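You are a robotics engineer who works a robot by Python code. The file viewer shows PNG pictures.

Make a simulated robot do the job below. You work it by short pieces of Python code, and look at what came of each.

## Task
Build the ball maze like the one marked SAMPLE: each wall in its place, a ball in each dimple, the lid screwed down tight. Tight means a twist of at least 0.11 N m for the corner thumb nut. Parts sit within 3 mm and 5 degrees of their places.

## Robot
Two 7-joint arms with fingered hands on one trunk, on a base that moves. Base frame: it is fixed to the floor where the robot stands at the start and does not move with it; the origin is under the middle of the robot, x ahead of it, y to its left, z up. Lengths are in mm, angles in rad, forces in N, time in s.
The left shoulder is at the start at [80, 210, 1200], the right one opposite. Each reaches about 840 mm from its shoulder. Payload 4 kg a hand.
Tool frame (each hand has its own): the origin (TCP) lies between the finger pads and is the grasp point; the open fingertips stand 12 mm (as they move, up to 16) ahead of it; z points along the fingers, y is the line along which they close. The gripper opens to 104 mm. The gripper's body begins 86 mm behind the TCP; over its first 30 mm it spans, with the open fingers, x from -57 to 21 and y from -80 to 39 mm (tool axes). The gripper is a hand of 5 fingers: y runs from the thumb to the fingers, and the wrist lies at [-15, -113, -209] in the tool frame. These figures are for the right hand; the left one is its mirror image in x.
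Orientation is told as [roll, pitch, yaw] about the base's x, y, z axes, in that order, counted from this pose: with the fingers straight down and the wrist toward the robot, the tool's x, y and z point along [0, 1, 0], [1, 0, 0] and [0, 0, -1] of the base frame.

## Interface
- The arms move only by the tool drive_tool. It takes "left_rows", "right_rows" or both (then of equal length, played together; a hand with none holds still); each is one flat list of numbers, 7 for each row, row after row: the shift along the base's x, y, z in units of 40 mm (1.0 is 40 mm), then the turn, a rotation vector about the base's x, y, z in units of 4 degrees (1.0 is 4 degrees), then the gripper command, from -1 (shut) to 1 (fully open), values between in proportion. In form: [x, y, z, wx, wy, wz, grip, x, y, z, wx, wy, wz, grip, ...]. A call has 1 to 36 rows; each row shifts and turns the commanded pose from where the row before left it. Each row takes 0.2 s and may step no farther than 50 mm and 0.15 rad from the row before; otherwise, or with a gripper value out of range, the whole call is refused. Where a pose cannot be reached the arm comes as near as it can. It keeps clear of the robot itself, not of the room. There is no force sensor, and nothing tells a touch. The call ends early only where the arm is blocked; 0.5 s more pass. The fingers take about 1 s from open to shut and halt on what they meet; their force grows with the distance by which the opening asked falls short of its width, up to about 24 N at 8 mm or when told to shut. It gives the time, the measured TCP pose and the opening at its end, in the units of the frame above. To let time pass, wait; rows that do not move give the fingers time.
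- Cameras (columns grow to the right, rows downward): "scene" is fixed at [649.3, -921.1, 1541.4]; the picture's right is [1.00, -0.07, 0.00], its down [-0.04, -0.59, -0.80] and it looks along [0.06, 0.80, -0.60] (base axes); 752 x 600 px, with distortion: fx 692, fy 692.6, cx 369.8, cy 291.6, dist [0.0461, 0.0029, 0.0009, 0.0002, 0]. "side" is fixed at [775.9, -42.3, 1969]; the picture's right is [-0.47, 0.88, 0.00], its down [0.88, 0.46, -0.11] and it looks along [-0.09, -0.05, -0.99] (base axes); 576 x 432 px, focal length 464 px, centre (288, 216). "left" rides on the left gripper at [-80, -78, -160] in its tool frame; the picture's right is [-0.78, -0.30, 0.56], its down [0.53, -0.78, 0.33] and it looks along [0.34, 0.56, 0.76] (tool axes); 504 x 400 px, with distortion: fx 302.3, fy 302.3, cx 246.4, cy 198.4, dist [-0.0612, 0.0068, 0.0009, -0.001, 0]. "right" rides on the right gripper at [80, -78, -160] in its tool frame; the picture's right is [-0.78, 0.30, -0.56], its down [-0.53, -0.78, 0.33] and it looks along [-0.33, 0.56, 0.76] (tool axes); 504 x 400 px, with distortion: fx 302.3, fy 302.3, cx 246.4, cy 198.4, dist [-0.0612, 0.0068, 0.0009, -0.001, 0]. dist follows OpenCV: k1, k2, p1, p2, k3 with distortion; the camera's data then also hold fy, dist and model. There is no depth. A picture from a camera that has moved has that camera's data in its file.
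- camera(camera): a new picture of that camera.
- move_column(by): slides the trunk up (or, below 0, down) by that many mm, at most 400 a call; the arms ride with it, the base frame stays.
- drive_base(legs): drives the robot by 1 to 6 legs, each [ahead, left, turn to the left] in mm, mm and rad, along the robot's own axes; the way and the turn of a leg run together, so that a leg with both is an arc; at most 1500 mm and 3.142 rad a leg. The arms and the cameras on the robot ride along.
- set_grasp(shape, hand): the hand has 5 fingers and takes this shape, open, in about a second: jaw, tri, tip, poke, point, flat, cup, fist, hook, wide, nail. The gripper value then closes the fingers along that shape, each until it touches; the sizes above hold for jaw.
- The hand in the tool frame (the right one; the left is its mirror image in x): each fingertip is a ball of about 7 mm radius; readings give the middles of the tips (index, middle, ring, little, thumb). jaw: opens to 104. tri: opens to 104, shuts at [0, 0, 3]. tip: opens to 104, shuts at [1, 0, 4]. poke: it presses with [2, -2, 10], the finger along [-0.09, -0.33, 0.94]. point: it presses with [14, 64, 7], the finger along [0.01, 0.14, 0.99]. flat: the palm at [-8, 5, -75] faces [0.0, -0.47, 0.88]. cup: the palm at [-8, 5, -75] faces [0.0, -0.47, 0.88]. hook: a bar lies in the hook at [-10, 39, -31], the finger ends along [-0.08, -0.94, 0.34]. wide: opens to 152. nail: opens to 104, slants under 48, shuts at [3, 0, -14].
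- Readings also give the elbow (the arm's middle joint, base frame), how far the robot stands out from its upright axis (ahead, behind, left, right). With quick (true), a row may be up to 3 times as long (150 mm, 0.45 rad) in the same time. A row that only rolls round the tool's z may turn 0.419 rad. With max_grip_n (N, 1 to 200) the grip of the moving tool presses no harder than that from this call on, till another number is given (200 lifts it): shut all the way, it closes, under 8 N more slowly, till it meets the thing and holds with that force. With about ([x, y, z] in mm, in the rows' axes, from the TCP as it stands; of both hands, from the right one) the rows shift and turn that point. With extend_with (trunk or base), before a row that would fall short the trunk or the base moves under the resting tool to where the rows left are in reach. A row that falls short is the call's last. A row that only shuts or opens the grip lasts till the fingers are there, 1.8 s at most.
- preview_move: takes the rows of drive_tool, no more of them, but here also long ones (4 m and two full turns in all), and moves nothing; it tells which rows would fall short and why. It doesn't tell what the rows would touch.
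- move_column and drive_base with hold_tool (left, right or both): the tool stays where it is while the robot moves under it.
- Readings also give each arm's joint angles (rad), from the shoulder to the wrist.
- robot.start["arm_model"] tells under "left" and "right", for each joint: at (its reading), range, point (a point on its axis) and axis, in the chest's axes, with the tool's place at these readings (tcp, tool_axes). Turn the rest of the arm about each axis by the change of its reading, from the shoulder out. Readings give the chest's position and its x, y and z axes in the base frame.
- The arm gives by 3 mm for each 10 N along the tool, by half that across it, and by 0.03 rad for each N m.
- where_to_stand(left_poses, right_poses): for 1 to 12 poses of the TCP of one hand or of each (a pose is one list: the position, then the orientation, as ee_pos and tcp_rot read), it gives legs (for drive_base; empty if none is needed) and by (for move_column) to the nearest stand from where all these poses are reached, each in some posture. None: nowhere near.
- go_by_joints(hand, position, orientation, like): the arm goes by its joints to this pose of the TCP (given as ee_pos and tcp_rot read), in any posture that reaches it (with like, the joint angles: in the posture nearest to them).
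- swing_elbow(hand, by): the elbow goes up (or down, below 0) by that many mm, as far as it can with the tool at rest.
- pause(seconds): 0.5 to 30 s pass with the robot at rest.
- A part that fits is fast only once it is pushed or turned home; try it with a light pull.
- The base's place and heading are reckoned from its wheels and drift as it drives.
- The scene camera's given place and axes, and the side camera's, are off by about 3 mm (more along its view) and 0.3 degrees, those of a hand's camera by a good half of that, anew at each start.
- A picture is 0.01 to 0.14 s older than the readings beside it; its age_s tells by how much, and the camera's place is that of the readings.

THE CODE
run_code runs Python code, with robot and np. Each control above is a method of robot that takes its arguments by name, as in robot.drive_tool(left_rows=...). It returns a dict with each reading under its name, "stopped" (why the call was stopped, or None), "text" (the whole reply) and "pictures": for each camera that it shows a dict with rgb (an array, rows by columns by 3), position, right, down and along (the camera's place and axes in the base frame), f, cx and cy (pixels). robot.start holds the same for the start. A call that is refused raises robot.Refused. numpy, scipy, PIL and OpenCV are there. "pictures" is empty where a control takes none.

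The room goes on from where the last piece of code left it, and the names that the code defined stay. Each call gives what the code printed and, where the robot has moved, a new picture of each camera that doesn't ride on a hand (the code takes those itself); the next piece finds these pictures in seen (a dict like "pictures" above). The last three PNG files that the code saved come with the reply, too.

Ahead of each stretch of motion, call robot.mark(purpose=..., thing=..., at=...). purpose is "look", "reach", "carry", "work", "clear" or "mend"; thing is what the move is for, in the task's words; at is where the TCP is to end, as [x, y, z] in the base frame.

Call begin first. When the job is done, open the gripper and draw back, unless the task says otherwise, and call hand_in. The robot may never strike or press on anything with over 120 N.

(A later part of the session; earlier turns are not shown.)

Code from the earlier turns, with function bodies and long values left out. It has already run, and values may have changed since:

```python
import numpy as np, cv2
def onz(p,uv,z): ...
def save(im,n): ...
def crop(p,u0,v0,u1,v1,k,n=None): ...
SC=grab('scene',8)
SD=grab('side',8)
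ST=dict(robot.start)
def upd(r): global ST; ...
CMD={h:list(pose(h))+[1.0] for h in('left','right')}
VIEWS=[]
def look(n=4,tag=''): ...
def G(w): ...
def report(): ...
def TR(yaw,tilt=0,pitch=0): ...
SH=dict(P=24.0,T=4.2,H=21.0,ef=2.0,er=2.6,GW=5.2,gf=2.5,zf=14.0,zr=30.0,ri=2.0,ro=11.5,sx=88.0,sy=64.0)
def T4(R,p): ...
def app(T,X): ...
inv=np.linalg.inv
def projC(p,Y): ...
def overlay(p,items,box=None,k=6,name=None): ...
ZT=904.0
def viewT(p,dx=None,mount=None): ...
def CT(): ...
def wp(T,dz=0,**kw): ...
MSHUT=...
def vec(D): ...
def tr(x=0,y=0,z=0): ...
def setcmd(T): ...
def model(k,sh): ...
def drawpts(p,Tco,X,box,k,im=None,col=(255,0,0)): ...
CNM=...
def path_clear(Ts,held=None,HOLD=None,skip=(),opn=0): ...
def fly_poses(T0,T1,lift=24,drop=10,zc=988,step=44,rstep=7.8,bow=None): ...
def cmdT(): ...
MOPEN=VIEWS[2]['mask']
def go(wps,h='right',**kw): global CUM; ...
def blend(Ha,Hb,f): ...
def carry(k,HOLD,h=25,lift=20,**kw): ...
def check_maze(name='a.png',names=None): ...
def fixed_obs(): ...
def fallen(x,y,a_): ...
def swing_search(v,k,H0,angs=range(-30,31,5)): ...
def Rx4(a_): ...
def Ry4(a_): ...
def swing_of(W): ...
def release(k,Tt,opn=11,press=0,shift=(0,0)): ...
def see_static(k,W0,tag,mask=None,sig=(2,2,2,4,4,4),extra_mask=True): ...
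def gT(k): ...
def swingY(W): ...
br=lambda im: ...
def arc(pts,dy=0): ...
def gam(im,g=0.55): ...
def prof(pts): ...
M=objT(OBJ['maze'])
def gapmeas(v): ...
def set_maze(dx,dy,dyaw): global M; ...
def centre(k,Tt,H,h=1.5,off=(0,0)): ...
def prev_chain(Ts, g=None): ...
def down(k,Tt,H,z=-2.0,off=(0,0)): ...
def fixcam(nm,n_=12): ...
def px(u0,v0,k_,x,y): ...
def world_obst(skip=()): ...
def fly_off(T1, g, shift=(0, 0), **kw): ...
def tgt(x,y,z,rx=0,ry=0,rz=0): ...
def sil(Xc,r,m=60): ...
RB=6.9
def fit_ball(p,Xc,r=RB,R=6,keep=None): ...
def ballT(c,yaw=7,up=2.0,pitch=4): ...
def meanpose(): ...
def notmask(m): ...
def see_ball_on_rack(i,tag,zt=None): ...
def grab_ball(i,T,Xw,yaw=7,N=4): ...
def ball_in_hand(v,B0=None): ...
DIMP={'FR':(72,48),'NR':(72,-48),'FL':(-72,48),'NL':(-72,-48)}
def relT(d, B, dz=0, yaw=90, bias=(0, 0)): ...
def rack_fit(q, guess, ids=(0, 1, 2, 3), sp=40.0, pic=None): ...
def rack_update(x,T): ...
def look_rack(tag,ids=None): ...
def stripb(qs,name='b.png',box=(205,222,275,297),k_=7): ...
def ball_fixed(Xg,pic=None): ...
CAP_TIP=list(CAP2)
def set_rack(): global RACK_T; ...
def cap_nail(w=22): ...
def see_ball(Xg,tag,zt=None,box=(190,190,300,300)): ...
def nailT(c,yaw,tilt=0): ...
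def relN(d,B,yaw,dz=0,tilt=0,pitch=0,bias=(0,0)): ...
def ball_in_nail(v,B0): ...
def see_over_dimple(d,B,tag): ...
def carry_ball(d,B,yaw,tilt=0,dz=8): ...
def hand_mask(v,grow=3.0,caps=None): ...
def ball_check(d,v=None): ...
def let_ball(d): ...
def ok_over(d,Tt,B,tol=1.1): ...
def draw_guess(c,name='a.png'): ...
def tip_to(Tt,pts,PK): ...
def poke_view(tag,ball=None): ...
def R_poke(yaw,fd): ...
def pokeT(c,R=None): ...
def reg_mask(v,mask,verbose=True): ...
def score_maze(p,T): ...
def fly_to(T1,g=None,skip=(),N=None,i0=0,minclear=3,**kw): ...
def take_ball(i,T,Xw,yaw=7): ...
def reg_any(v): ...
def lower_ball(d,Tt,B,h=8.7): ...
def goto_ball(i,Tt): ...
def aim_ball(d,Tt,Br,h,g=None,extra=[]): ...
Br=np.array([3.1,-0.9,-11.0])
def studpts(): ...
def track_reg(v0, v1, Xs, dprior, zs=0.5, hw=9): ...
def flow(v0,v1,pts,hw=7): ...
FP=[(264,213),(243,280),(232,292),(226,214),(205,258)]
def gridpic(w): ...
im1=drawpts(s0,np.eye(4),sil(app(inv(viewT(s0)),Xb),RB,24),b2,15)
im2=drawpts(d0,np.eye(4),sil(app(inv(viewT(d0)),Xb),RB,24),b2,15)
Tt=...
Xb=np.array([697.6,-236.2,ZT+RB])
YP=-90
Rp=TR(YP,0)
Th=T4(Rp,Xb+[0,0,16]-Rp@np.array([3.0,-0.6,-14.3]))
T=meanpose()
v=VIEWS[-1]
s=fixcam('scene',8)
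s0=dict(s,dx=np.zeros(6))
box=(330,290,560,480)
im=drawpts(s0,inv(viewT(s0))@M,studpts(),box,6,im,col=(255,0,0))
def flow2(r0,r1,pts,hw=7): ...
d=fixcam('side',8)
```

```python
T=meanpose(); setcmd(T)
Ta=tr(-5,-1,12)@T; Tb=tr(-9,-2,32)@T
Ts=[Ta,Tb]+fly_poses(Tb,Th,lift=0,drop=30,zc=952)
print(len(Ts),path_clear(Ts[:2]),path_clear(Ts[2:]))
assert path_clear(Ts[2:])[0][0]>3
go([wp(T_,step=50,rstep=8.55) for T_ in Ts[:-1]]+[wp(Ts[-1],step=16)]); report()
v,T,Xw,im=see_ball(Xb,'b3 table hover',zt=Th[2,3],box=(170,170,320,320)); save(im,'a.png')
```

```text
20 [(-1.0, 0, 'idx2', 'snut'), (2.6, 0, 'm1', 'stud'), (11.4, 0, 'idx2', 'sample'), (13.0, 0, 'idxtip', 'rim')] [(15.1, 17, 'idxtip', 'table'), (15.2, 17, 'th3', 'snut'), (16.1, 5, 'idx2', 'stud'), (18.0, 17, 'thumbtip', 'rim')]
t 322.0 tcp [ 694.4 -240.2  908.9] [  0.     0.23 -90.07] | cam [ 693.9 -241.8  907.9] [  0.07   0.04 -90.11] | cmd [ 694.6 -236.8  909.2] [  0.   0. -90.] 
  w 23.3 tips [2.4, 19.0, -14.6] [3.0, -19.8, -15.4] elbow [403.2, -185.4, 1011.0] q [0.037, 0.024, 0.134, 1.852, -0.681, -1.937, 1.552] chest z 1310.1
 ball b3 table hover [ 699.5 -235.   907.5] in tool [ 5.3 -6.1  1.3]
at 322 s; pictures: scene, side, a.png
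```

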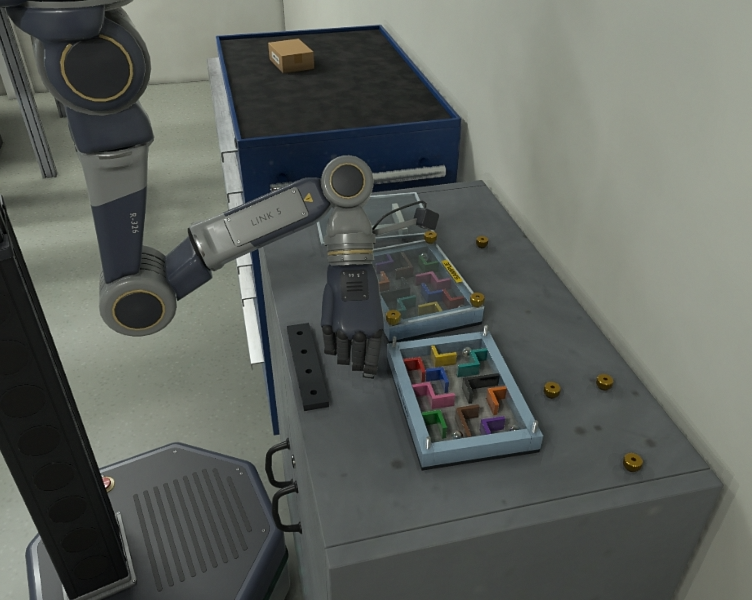

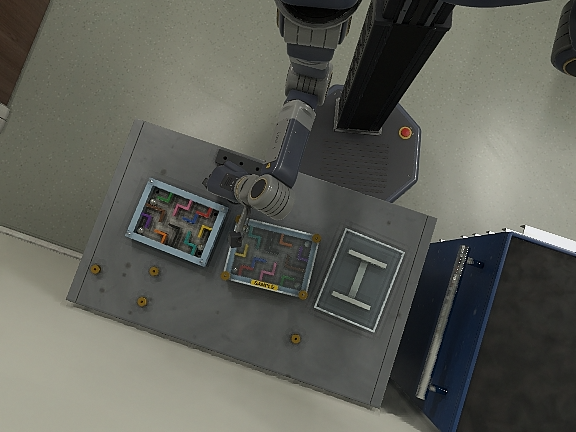

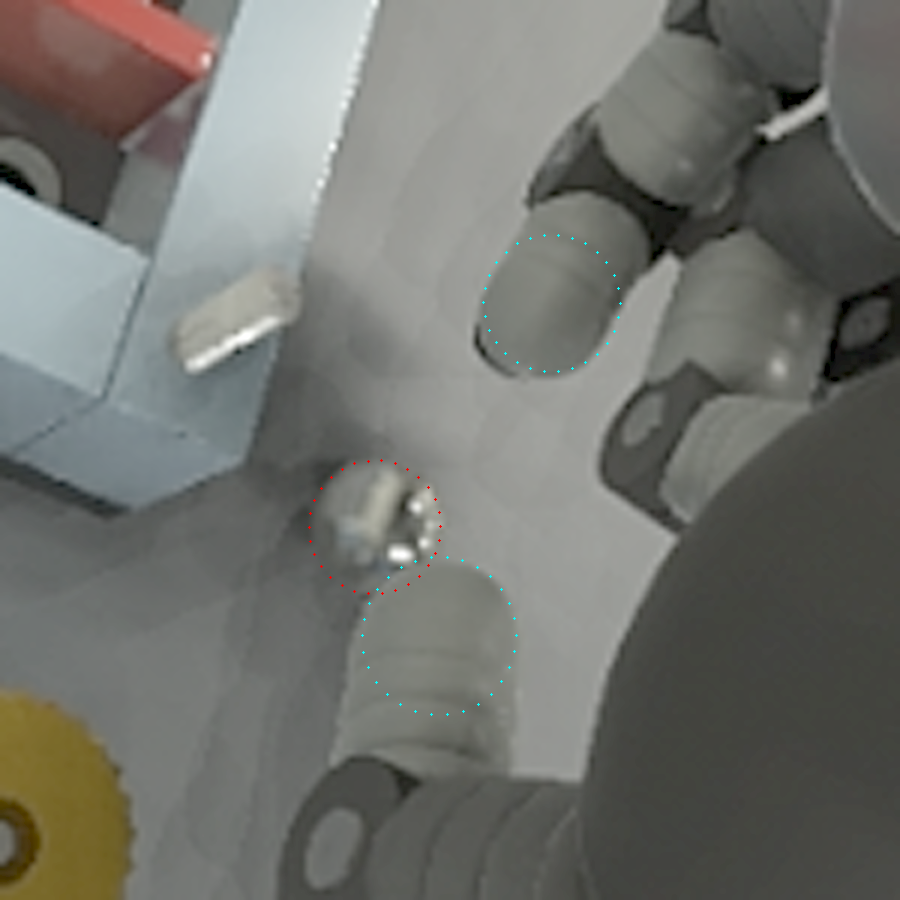

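```python
Tq=reg_any(v); print('tool by maze',(M@Tq)[:3,3].round(1),T[:3,3].round(1))
setcmd(T); Tg=T4(Rp,np.r_[Xw[:2],ZT+RB]-Rp@np.array([2.9,-0.6,-13.2])); print(path_clear([Tg]))
go([wp(Tg,10,step=8),wp(Tg,step=6)]); report()
v,T,Xw,im=see_ball(np.r_[Xw[:2],ZT+RB],'b3 table at',zt=Tg[2,3]); Bt=app(inv(T),Xw); uu=(projC(v,app(inv(T@CT()),Xw))-[222,220]+.5)*7; print('ball in tool',Bt.round(2),uu)
Tq=reg_any(v); print('tool by maze',(M@Tq)[:3,3].round(1),T[:3,3].round(1)); print(flow(VIEWS[-2],v,FP[:3]).tolist())
save(im,'a.png')
```

```text
reg [np.float64(6.12), np.float64(6.12), np.float64(6.12), np.float64(6.12), np.float64(6.12), np.float64(4.14)] [ 0.36  1.67 -0.9   0.28 -0.2   0.14]
tool by maze [ 692.4 -241.4  909.5] [ 694.2 -241.   908.8]
[(0.2, 0, 'idxtip', 'table'), (11.8, 0, 'th3', 'snut'), (14.0, 0, 'idx3', 'rim'), (15.9, 0, 'th3', 'sample')]
t 323.0 tcp [ 695.6 -235.1  893.4] [  0.     0.23 -90.07] | cam [ 696.8 -235.5  893.7] [ -0.07   0.12 -90.06] | cmd [ 696.6 -235.6  894.3] [  0.   0. -90.] 
  w 23.3 tips [2.4, 19.0, -14.6] [3.0, -19.8, -15.4] elbow [401.7, -187.2, 1008.5] q [0.026, 0.019, 0.126, 1.803, -0.668, -1.908, 1.602] chest z 1310.1
 ball b3 table at [ 698.1 -235.5  907.5] in tool [  1.9   0.2 -13.6]
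ball in tool [  1.91   0.19 -13.59] [217.75585233 187.74791167]
 reg [np.float64(6.2), np.float64(6.2), np.float64(6.2), np.float64(6.2), np.float64(6.19), np.float64(4.82)] [ 0.03  1.41 -0.35  0.17 -0.04  0.19]
tool by maze [ 695.7 -235.2  894.4] [ 696.2 -235.3  894. ]
[[15.420000076293945, -25.899999618530273], [103.30999755859375, -136.8800048828125], [0.4399999976158142, -0.5199999809265137]]
at 323 s; pictures: scene, side, a.png
```

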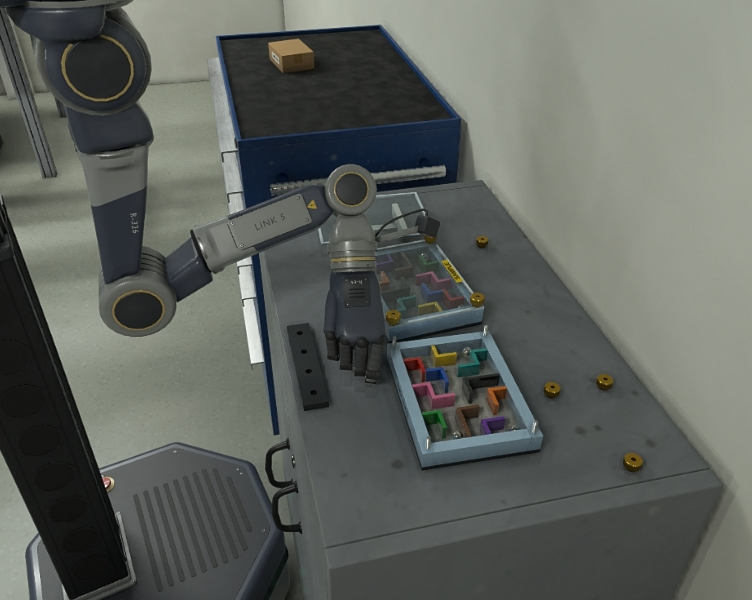

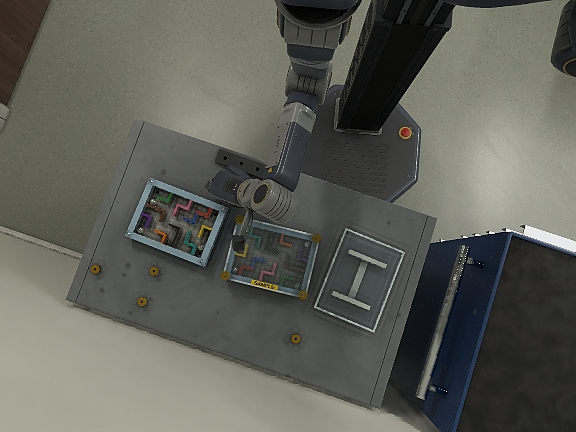

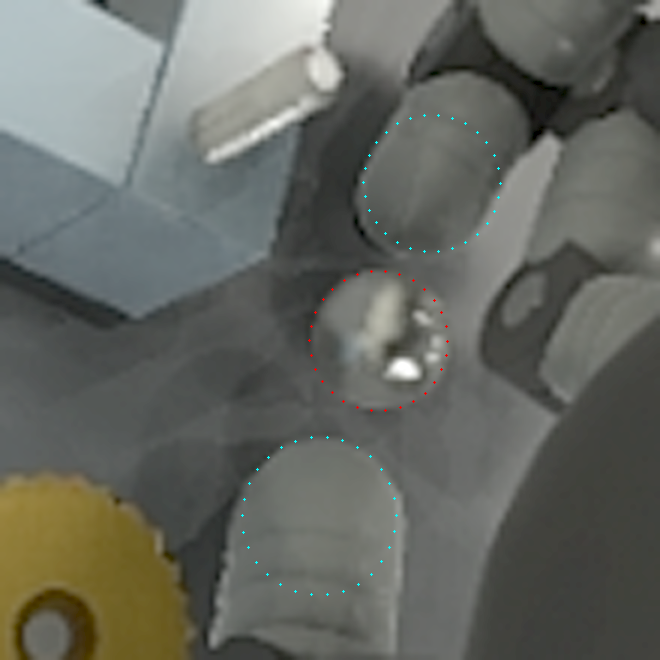

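```python
Tm_=(M@Tq); Tc=T.copy(); Tc[:3,3]=Tm_[:3,3]; setcmd(Tc)
Tg=Tc@tr(-0.3,0.4,1.0)
T1=M@relN('NL',Br,-23,7,-3,bias=(0,2.5))
Ts=fly_poses(Tg,T1,lift=30,drop=8,zc=948,step=36,rstep=7); Ts[0]=tr(0,0,9)@Tg; Ts[1]=tr(0,0,27)@Tg
print(len(Ts),path_clear(Ts[1:]),[np.round(app(inv(M),t_[:3,3])).tolist() for t_ in Ts])
dense=[blend(a,b,x) for a,b in zip(Ts[1:-1],Ts[2:]) for x in (.33,.67)]; print(path_clear(dense))
```

```text
7 [(7.2, 2, 'th2', 'snut'), (8.6, 5, 'thumbtip', 'rim'), (8.8, 5, 'idxtip', 'red'), (9.6, 3, 'thumbtip', 'stud')] [[-87.0, -99.0, 2.0], [-87.0, -99.0, 20.0], [-87.0, -97.0, 42.0], [-82.0, -80.0, 47.0], [-77.0, -63.0, 47.0], [-73.0, -49.0, 39.0], [-73.0, -49.0, 31.0]]
[(6.5, 4, 'th2', 'snut'), (8.6, 5, 'thumbtip', 'stud'), (11.2, 9, 'thumbtip', 'rim'), (11.4, 9, 'idxtip', 'red')]
at 323 s; pictures: none, as the robot has not moved
```

```python
robot.mark(purpose='carry',thing='ball',at=[float(z) for z in T1[:3,3]])
go([wp(Tg),dict(g=G(14.3)),dict(g=G(10.8))]+[wp(T_,step=50,rstep=8.55) for T_ in Ts],max_grip_n=200); report()
TtH,B=see_over_dimple('NL',np.array([2.9,-1,-11.5]),'hover')
w=VIEWS[-1]; box=(150,150,330,330); im=overlay(w,[(w['Tm'],model('maze',SH))],box,5); im=drawpts(w,w['Tm'],studpts(),box,5,im,col=(255,0,0)); save(gam(im,.7),'a.png')
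print('release point - dimple',(app(TtH,Br)[:2]-DIMP['NL']).round(2))
```

```text
t 326.2 tcp [ 746.8 -244.3  932.3] [  -2.92   -0.29 -106.51] | cam [ 745.  -246.7  932.3] [  -3.01   -0.51 -106.57] | cmd [ 746.8 -244.8  931.9] [  -3.     -0.   -106.62] 
  w 11.0 tips [2.5, 12.7, -13.2] [2.6, -13.4, -14.6] elbow [494.8, -86.7, 1039.6] q [-0.394, 0.48, 0.873, 1.559, -1.063, -1.923, 1.468] chest z 1309.9
 reg [np.float64(6.65), np.float64(6.65), np.float64(6.65), np.float64(6.65), np.float64(6.64), np.float64(5.87)] [ 1.17 -0.46  0.46  0.08 -0.19  0.09]
 ball in hand [ 4.21 -1.65 -9.8 ] tips mid [  2.6  -0.4 -13.9] gap 11.7
 ball - dimple [ 0.27  2.49 23.76] tips mid over rim 16.2 [(8.8, 'thumbtip', 'rim'), (8.9, 'idxtip', 'rim')]
release point - dimple [0.54 1.24]
at 326 s; pictures: scene, side, b.png, a.png
```

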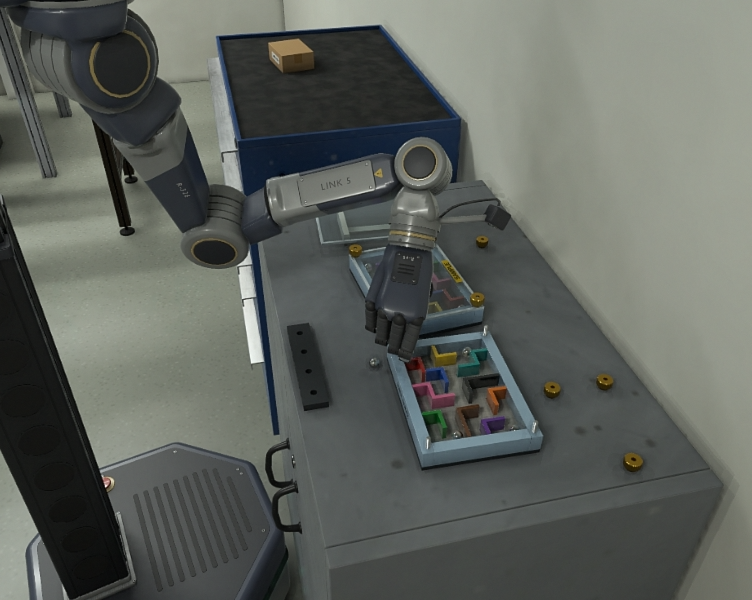

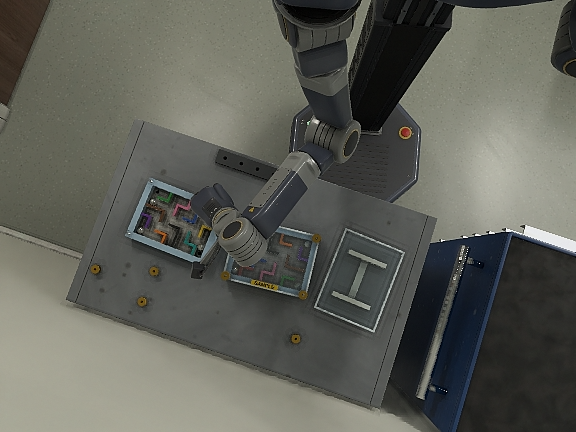

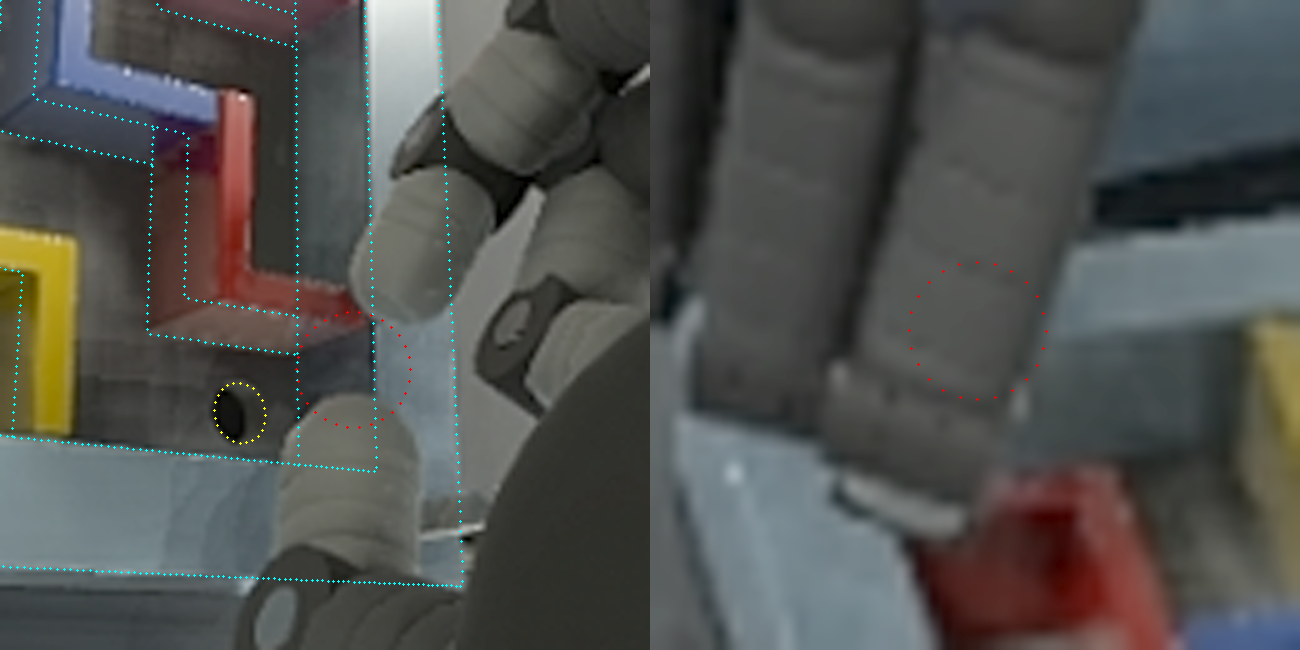

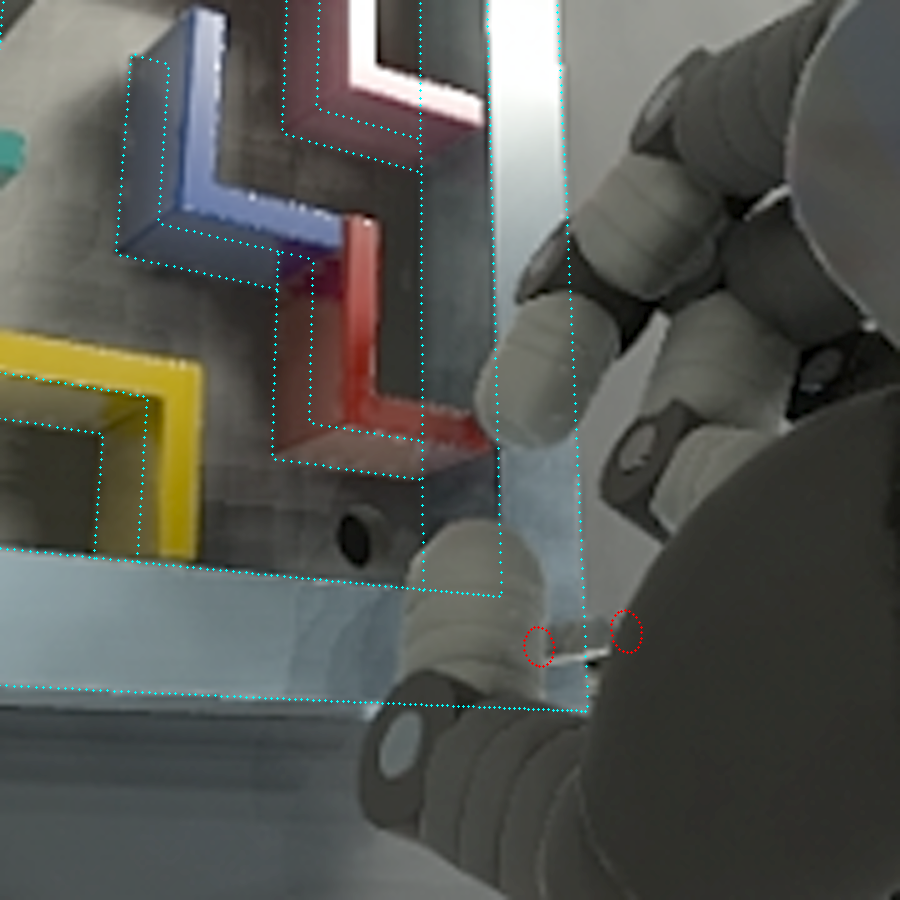

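```python
s=fixcam('scene',8); s0=dict(s,dx=np.zeros(6))
Xc=fit_ball(s0,app(inv(viewT(s0)),onz(s,[374,363],ZT+RB)),R=2); Xb=onz(s,projC(s0,Xc),ZT+RB); print(Xb,app(inv(M),Xb))
setcmd(M@TtH); Tu=T4(TR(-88,0),np.r_[Xb[:2]+[4,0],ZT+82])
robot.mark(purpose='mend',thing='ball',at=[float(z) for z in np.r_[Xb[:2],ZT+10]])
Ts=fly_poses(cmdT(),Tu,lift=22,drop=0,zc=ZT+82); print(len(Ts),path_clear(Ts))
go([wp(T_,step=50,rstep=8.55) for T_ in Ts]); report()
r=upd(robot.set_grasp(shape='tri',hand='right')); CMD['right'][2]=1.0; print(ST['right_fingertips'])
go([wp(cmdT(),-22,step=11,g=G(26))]); report(); print(ST['right_fingertips'])
v=look(8,'tri'); s=fixcam('scene',8); s0=dict(s,dx=np.zeros(6))
im=crop(v,150,120,370,340,4).copy()
for t_ in v['tips']: im=drawpts(v,np.eye(4),sil(app(inv(CT()),t_),7.2,30),(150,120,370,340),4,im,col=(0,255,255))
save(np.hstack([gam(im),gam(crop(s0,320,270,430,380,8))]),'a.png')
```

```text
[ 704.9364839  -230.43757098  907.53574451] [-91.50632779 -89.20903016   6.9       ]
6 [(9.9, 0, 'th2', 'snut'), (14.2, 0, 'thumbtip', 'stud'), (16.5, 0, 'idxtip', 'rim'), (16.9, 0, 'idxtip', 'red')]
t 327.9 tcp [ 709.1 -228.3  981.9] [  0.17   0.   -87.78] | cam [ 708.6 -230.3  980.5] [  0.12  -0.1  -87.81] | cmd [ 708.9 -230.4  982.6] [  0.   0. -88.] 
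  w 11.0 tips [2.5, 12.7, -13.2] [2.6, -13.4, -14.6] elbow [437.1, -51.7, 1038.2] q [-0.894, 0.473, 1.276, 1.948, -1.148, -1.798, 1.094] chest z 1309.8
[[7.8, 55.3, 4.6], [-8.6, 53.2, 3.9], [-25.1, -7.8, -55.8], [-35.3, -7.8, -61.6], [1.0, -55.3, 2.9]]
t 329.8 tcp [ 711.5 -229.5  960.7] [  0.34   0.34 -88.01] | cam [ 709.6 -231.   961.7] [  0.16   0.15 -87.9 ] | cmd [ 708.9 -230.4  960.6] [  0.   0. -88.] 
  w 55.3 tips [8.3, 33.4, 4.2] [-0.1, -32.9, 3.2] elbow [423.9, -63.1, 1036.3] q [-0.942, 0.422, 1.326, 1.911, -1.087, -1.775, 1.166] chest z 1309.8
[[8.3, 33.4, 4.2], [-9.4, 34.8, 4.5], [-25.1, -7.8, -55.8], [-35.3, -7.8, -61.6], [-0.1, -32.9, 3.2]]
at 330 s; pictures: scene, side, a.png
```

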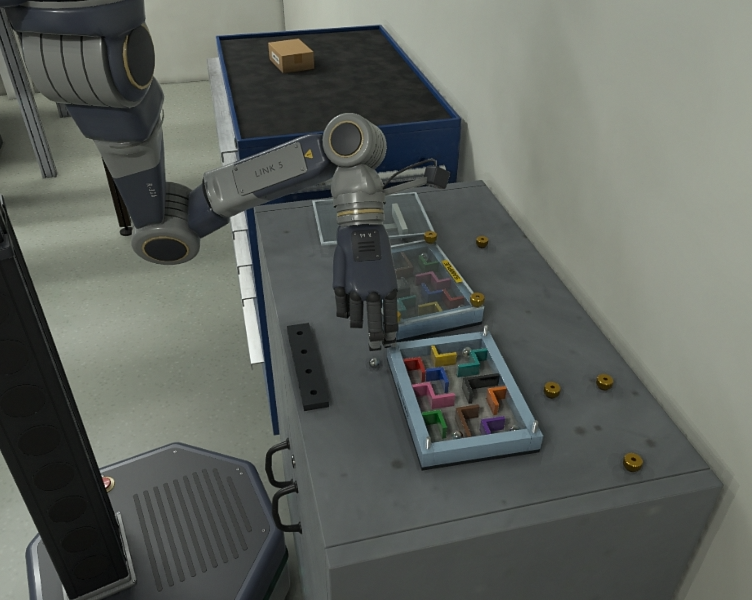

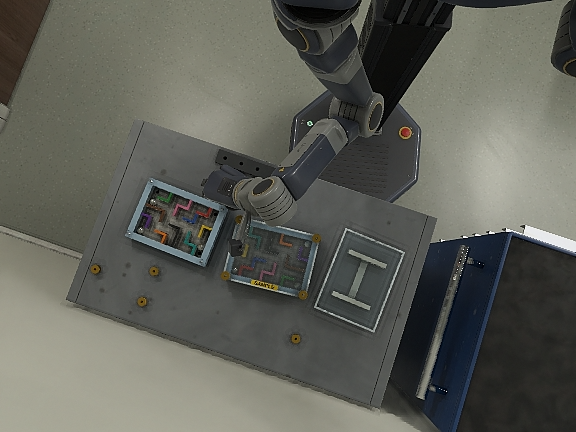

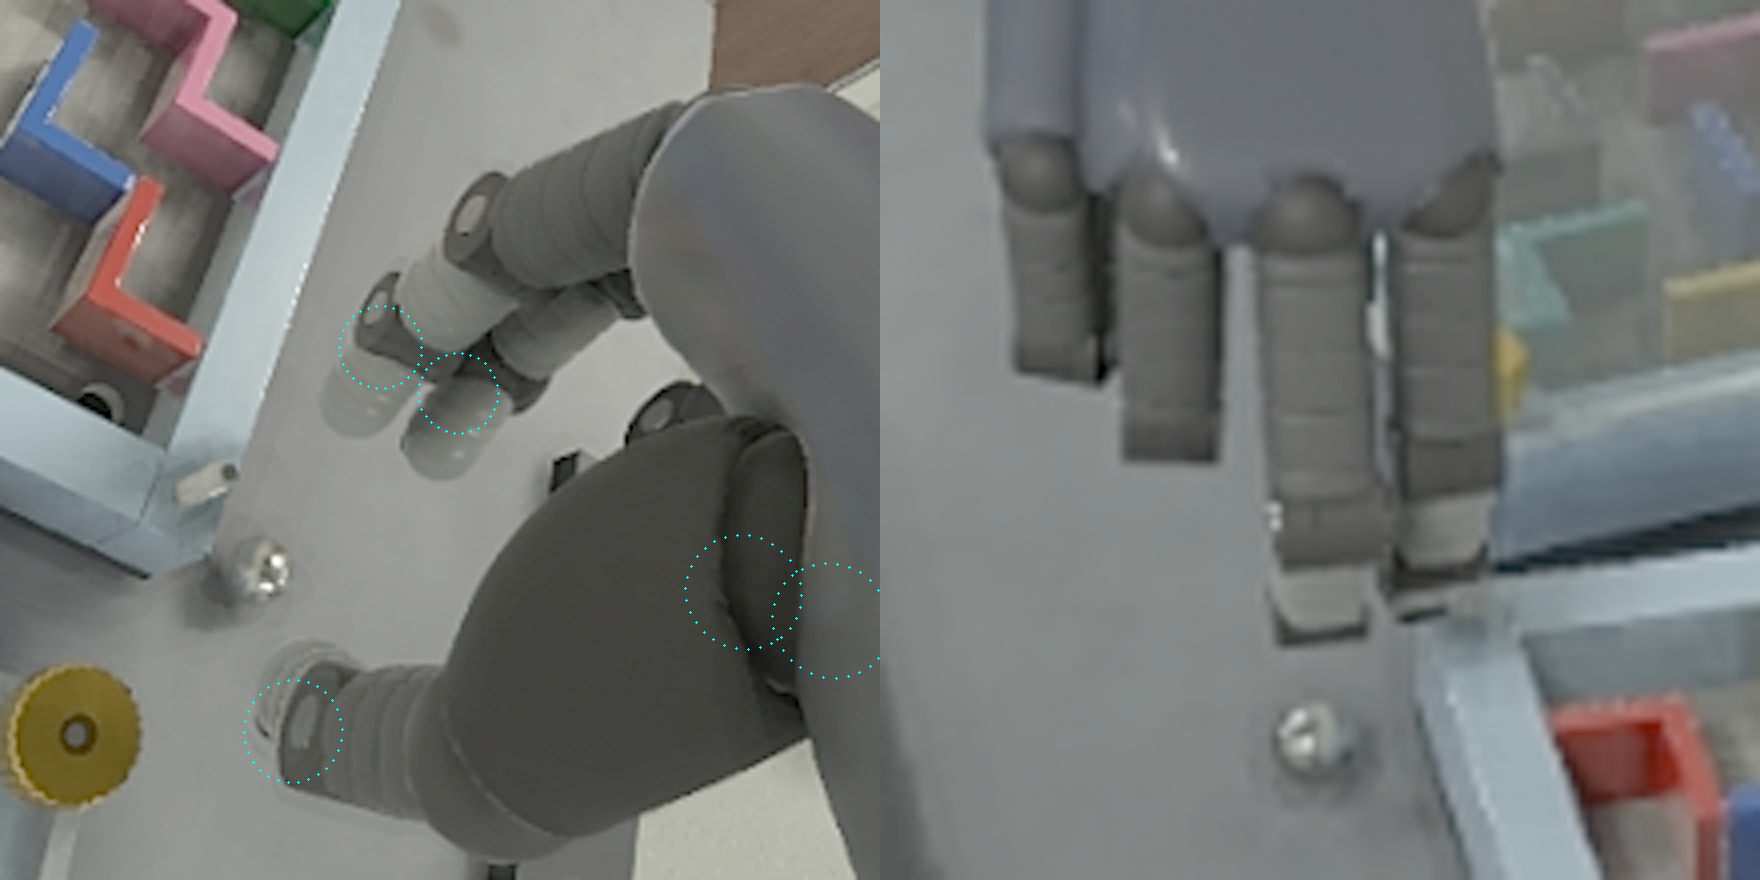

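```python
v=look(8,'tri2'); print(ST['time'],ST['right_grip_width'],ST['right_fingertips']); s=fixcam('scene',8); s0=dict(s,dx=np.zeros(6))
im=crop(v,150,120,370,340,4).copy()
for t_ in v['tips'][[0,1,4]]: im=drawpts(v,np.eye(4),sil(app(inv(CT()),t_),7.2,30),(150,120,370,340),4,im,col=(0,255,255))
save(np.hstack([gam(im),gam(crop(s0,320,270,430,380,8))]),'a.png')
for nm,c in zip(CNM,CAP_TIP): print(nm,np.round(c[0],1),np.round(c[1],1),c[2])
```

```text
329.8 55.3 [[8.3, 33.4, 4.2], [-9.4, 34.8, 4.5], [-25.1, -7.8, -55.8], [-35.3, -7.8, -61.6], [-0.1, -32.9, 3.2]]
thumbtip [ 0 -9  3] [  0 -21 -20] 7.4
idxtip [1.5 6.  4. ] [  3  14 -13] 7.4
th2 [  0 -21 -20] [  0 -33 -52] 10.5
th3 [  0 -33 -52] [  0 -45 -85] 16
idx2 [  3  14 -13] [  7  24 -38] 9.5
idx3 [  7  24 -38] [ 14  28 -85] 10
m1 [ -8  30 -75] [-12  32 -26] 10
m2 [-12  32 -26] [-10   4 -30] 9.5
m3 [-10   4 -30] [ -9.6  -3.7 -47. ] 8.5
r1 [-27  28 -75] [-29  25 -33] 10
r2 [-29  25 -33] [-26   0 -38] 9.5
r3 [-26   0 -38] [-24  -7 -55] 8.5
l1 [-46  22 -75] [-44  13 -42] 10
l2 [-44  13 -42] [-39  -5 -47] 9.5
l3 [-39  -5 -47] [-36  -8 -62] 8.5
p1 [-40  18 -85] [ -35  -45 -115] 20
p2 [  5  22 -88] [   3  -45 -115] 20
p3 [-17  22 -88] [ -15  -45 -115] 22
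wrist [ -15  -55 -130] [ -15 -113 -209] 46
cam [  80  -78 -160] [  88  -90 -178] 22
camarm [ -15 -100 -190] [  85  -85 -170] 10
at 330 s; pictures: a.png
```

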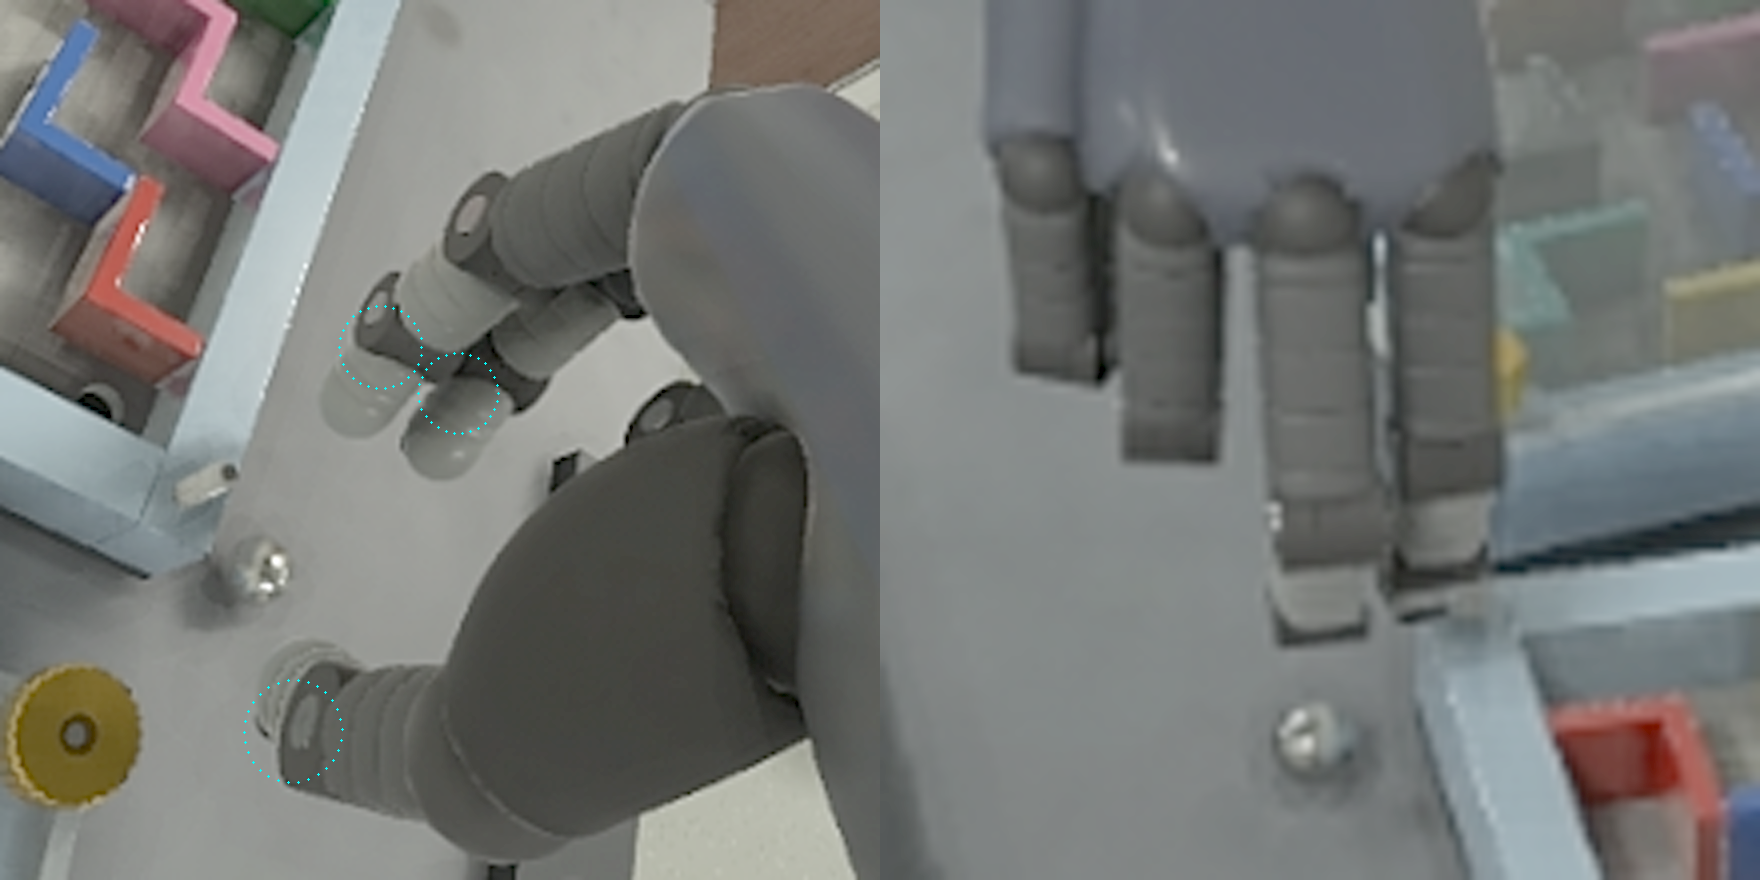

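```python
def cap_tri(w):
    h=w/2; C=[list(c) for c in CAP_TIP]; A=lambda *a:np.array(a,float)
    ti,di,pi_=A(8.3,h+7,4),A(9.5,h*.85+17,-13),A(11.5,h*.6+27,-38); tm,dm,pm=A(-9,h+7,4),A(-9.5,h*.85+20,-10),A(-10,h*.6+33,-35)
    tt,it,mt=A(0,-h-8.2,3),A(0,-h*.85-21,-20),A(0,-h*.6-33,-52)
    C[0]=[tt,it,8.2]; C[1]=[ti,di,7.2]; C[2]=[it,mt,10.5]; C[3]=[mt,A(0,-45,-85),16]; C[4]=[di,pi_,8.5]; C[5]=[pi_,A(14,28,-85),9]
    C[6]=[A(-8,30,-85),pm,9]; C[7]=[pm,dm,8.5]; C[8]=[dm,tm,7.2]
    return [tuple(c) for c in C]
def draw_caps(p,Tc,caps,box,k,im=None):
    for a_,b_,r_ in caps:
        for X in (a_,b_,(a_+b_)/2): im=drawpts(p,np.eye(4),sil(app(Tc,X),r_,24),box,k,im,col=(0,255,255))
    return im
TtT=reg_mask(v,MSHUT|MOPEN|hand_mask(v,caps=cap_tri(26)[:15])); T=M@TtT; print(T[:3,3])
im1=draw_caps(v,inv(CT()),cap_tri(26)[:9],(150,120,370,340),4); im2=draw_caps(s0,inv(viewT(s0))@T,cap_tri(26)[:15],(320,270,430,380),8)
save(gam(np.hstack([im1,im2])),'a.png')
Xc=fit_ball(v,app(inv(T@CT()),Xb)); C_=(T@CT())[:3,3]; Xw=app(T@CT(),Xc); Xw=C_+(Xw-C_)*(ZT+RB-C_[2])/(Xw-C_)[2]; print('ball',Xw,app(inv(M),Xw))
CAP2=cap_tri(20)
for my in (-45,-35,-28,-20,-12,-5):
    Rq=TR(my-83.6); Tg=T4(Rq,Xw-Rq@np.array([0,2,4.2])); print(my,path_clear([Tg],skip=('table',)))
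```

```text
reg [np.float64(6.37), np.float64(6.37), np.float64(6.37), np.float64(6.37), np.float64(6.37), np.float64(4.49)] [ 1.17  0.19  1.21 -0.05 -0.12  0.08]
[ 709.17255453 -230.06386241  960.66885234]
Traceback (most recent call last):
  File "code219", line 13, in <module>
    im1=draw_caps(v,inv(CT()),cap_tri(26)[:9],(150,120,370,340),4); im2=draw_caps(s0,inv(viewT(s0))@T,cap_tri(26)[:15],(320,270,430,380),8)
                                                                        ~~~~~~~~~^^^^^^^^^^^^^^^^^^^^^^^^^^^^^^^^^^^^^^^^^^^^^^^^^^^^^^^^^^
  File "code219", line 10, in draw_caps
    for X in (a_,b_,(a_+b_)/2): im=drawpts(p,np.eye(4),sil(app(Tc,X),r_,24),box,k,im,col=(0,255,255))
                    ~~~~~~~^~
TypeError: unsupported operand type(s) for /: 'tuple' and 'int'
at 330 s; pictures: none, as the robot has not moved
```

```python
def draw_caps(p,Tc,caps,box,k,im=None):
    for a_,b_,r_ in caps:
        a_,b_=np.array(a_,float),np.array(b_,float)
        for X in (a_,b_,(a_+b_)/2): im=drawpts(p,np.eye(4),sil(app(Tc,X),r_,24),box,k,im,col=(0,255,255))
    return im
im1=draw_caps(v,inv(CT()),cap_tri(26)[:9],(150,120,370,340),4); im2=draw_caps(s0,inv(viewT(s0))@T,cap_tri(26)[:15],(320,270,430,380),8)
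save(gam(np.hstack([im1,im2])),'a.png')
Xc=fit_ball(v,app(inv(T@CT()),Xb)); C_=(T@CT())[:3,3]; Xw=app(T@CT(),Xc); Xw=C_+(Xw-C_)*(ZT+RB-C_[2])/(Xw-C_)[2]; print('ball',Xw,app(inv(M),Xw))
CAP2=cap_tri(20)
for my in (-45,-35,-28,-20,-12,-5):
    Rq=TR(my-83.6); Tg=T4(Rq,Xw-Rq@np.array([0,2,4.2])); print(my,path_clear([Tg]))
```

```text
ball [ 704.18512712 -236.10053304  907.53574451] [-85.96193262 -90.58502382   6.9       ]
-45 [(-2.6, 0, 'th2', 'snut'), (-1.4, 0, 'thumbtip', 'rim'), (-0.1, 0, 'idxtip', 'table'), (4.6, 0, 'th2', 'sample')]
-35 [(-3.9, 0, 'th2', 'snut'), (-0.1, 0, 'idxtip', 'table'), (2.1, 0, 'thumbtip', 'rim'), (4.0, 0, 'th2', 'sample')]
-28 [(-1.0, 0, 'th2', 'snut'), (-0.1, 0, 'idxtip', 'table'), (4.5, 0, 'thumbtip', 'rim'), (5.5, 0, 'th2', 'sample')]
-20 [(-0.1, 0, 'idxtip', 'table'), (2.0, 0, 'th3', 'snut'), (7.2, 0, 'thumbtip', 'rim'), (8.5, 0, 'th2', 'sample')]
-12 [(-0.1, 0, 'idxtip', 'table'), (5.9, 0, 'th3', 'snut'), (6.1, 0, 'idx2', 'rim'), (12.5, 0, 'th2', 'sample')]
-5 [(-0.1, 0, 'idxtip', 'table'), (2.9, 0, 'idx2', 'rim'), (9.9, 0, 'th3', 'snut'), (15.7, 0, 'idxtip', 'stud')]
at 330 s; pictures: a.png
```

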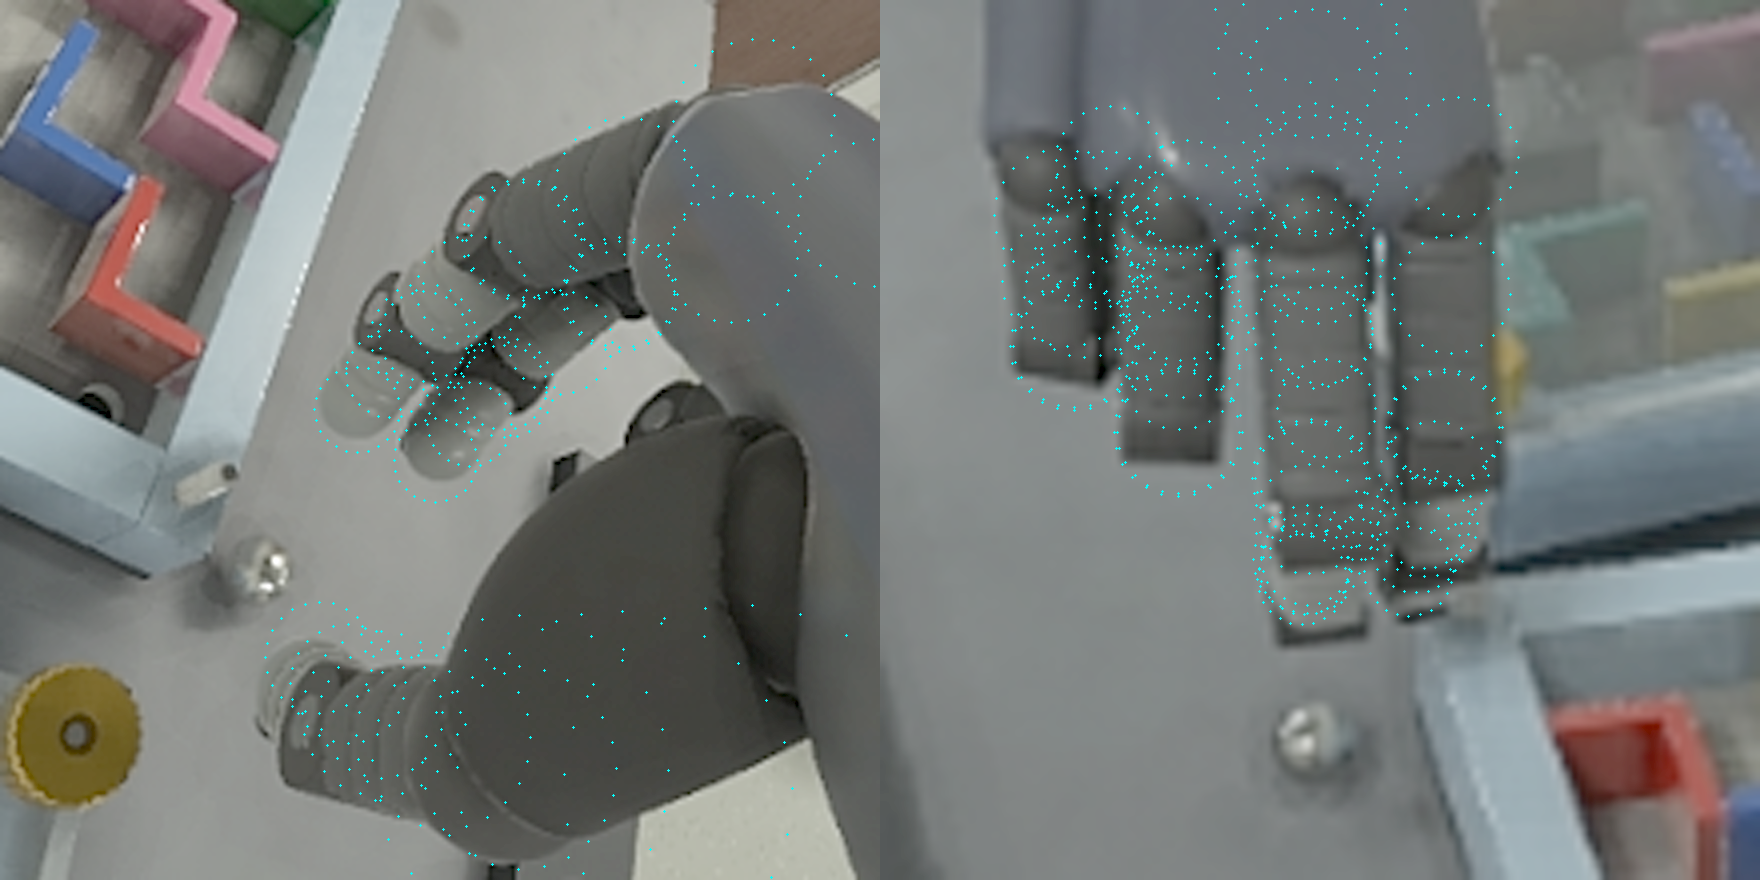

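```python
setcmd(T); Xb=Xw.copy(); Rq=TR(-10-83.6); BT=np.array([-0.3,1.5,4.2])
Tg=T4(Rq,Xb-Rq@BT); Th=tr(0,0,19)@Tg
go([wp(tr(-1,0,50)@Tg,step=12,g=G(20)),dict(g=G(20)),wp(tr(-1,0,32)@Tg,step=18),wp(Th,step=13)]); report(); print(ST['right_fingertips'])
v=look(8,'tri hover'); TtT=reg_mask(v,MSHUT|MOPEN|hand_mask(v,caps=cap_tri(24)[:15])); T=M@TtT; print(T[:3,3])
def ball_by(v,T,Xg,R=5,keep=None):
    Xc=fit_ball(v,app(inv(T@CT()),Xg),R=R,keep=keep); C_=(T@CT())[:3,3]; Xw=app(T@CT(),Xc); Xw=C_+(Xw-C_)*(Xg[2]-C_[2])/(Xw-C_)[2]; return Xw
def tripic(v,T,Xw,box=(160,160,330,330),k=5):
    im=drawpts(v,np.eye(4),sil(app(inv(T@CT()),Xw),RB,30),box,k)
    for t_,r_ in zip(v['tips'][[0,1,4]],(7,7,8.2)): im=drawpts(v,np.eye(4),sil(app(inv(CT()),t_),r_,30),box,k,im,col=(0,255,255))
    return gam(im)
Xw=ball_by(v,T,Xb); print('ball',Xw,app(inv(T),Xw)); s=fixcam('scene',6); d=fixcam('side',6)
save(np.hstack([tripic(v,T,Xw),gam(crop(s,330,300,415,385,10))]),'a.png'); save(gam(v['rgb']),'b.png')
```

```text
t 331.6 tcp [ 707.2 -232.   932.3] [  0.23  -0.34 -93.28] | cam [ 706.3 -233.6  931.1] [  0.17  -0.44 -93.27] | cmd [ 704.6 -234.6  930.7] [  0.    0.  -93.6] 
  w 21.1 tips [8.6, 16.9, 3.7] [-0.3, -18.1, 3.4] elbow [418.9, -54.5, 1039.2] q [-1.009, 0.449, 1.461, 1.831, -1.114, -1.707, 1.292] chest z 1310.4
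[[8.6, 16.9, 3.7], [-8.9, 17.8, 3.1], [-25.4, -7.4, -55.1], [-35.3, -7.8, -61.6], [-0.3, -18.1, 3.4]]
 reg [np.float64(6.21), np.float64(6.21), np.float64(6.21), np.float64(6.21), np.float64(5.72), np.float64(4.34)] [-1.21  0.88 -0.    0.07 -0.12  0.08]
[ 705.69766711 -234.79610751  931.3586493 ]
ball [ 704.21885949 -235.98628057  907.53574451] [-1.44144573  1.13291155 23.82798612]
at 332 s; pictures: scene, side, a.png, b.png
```

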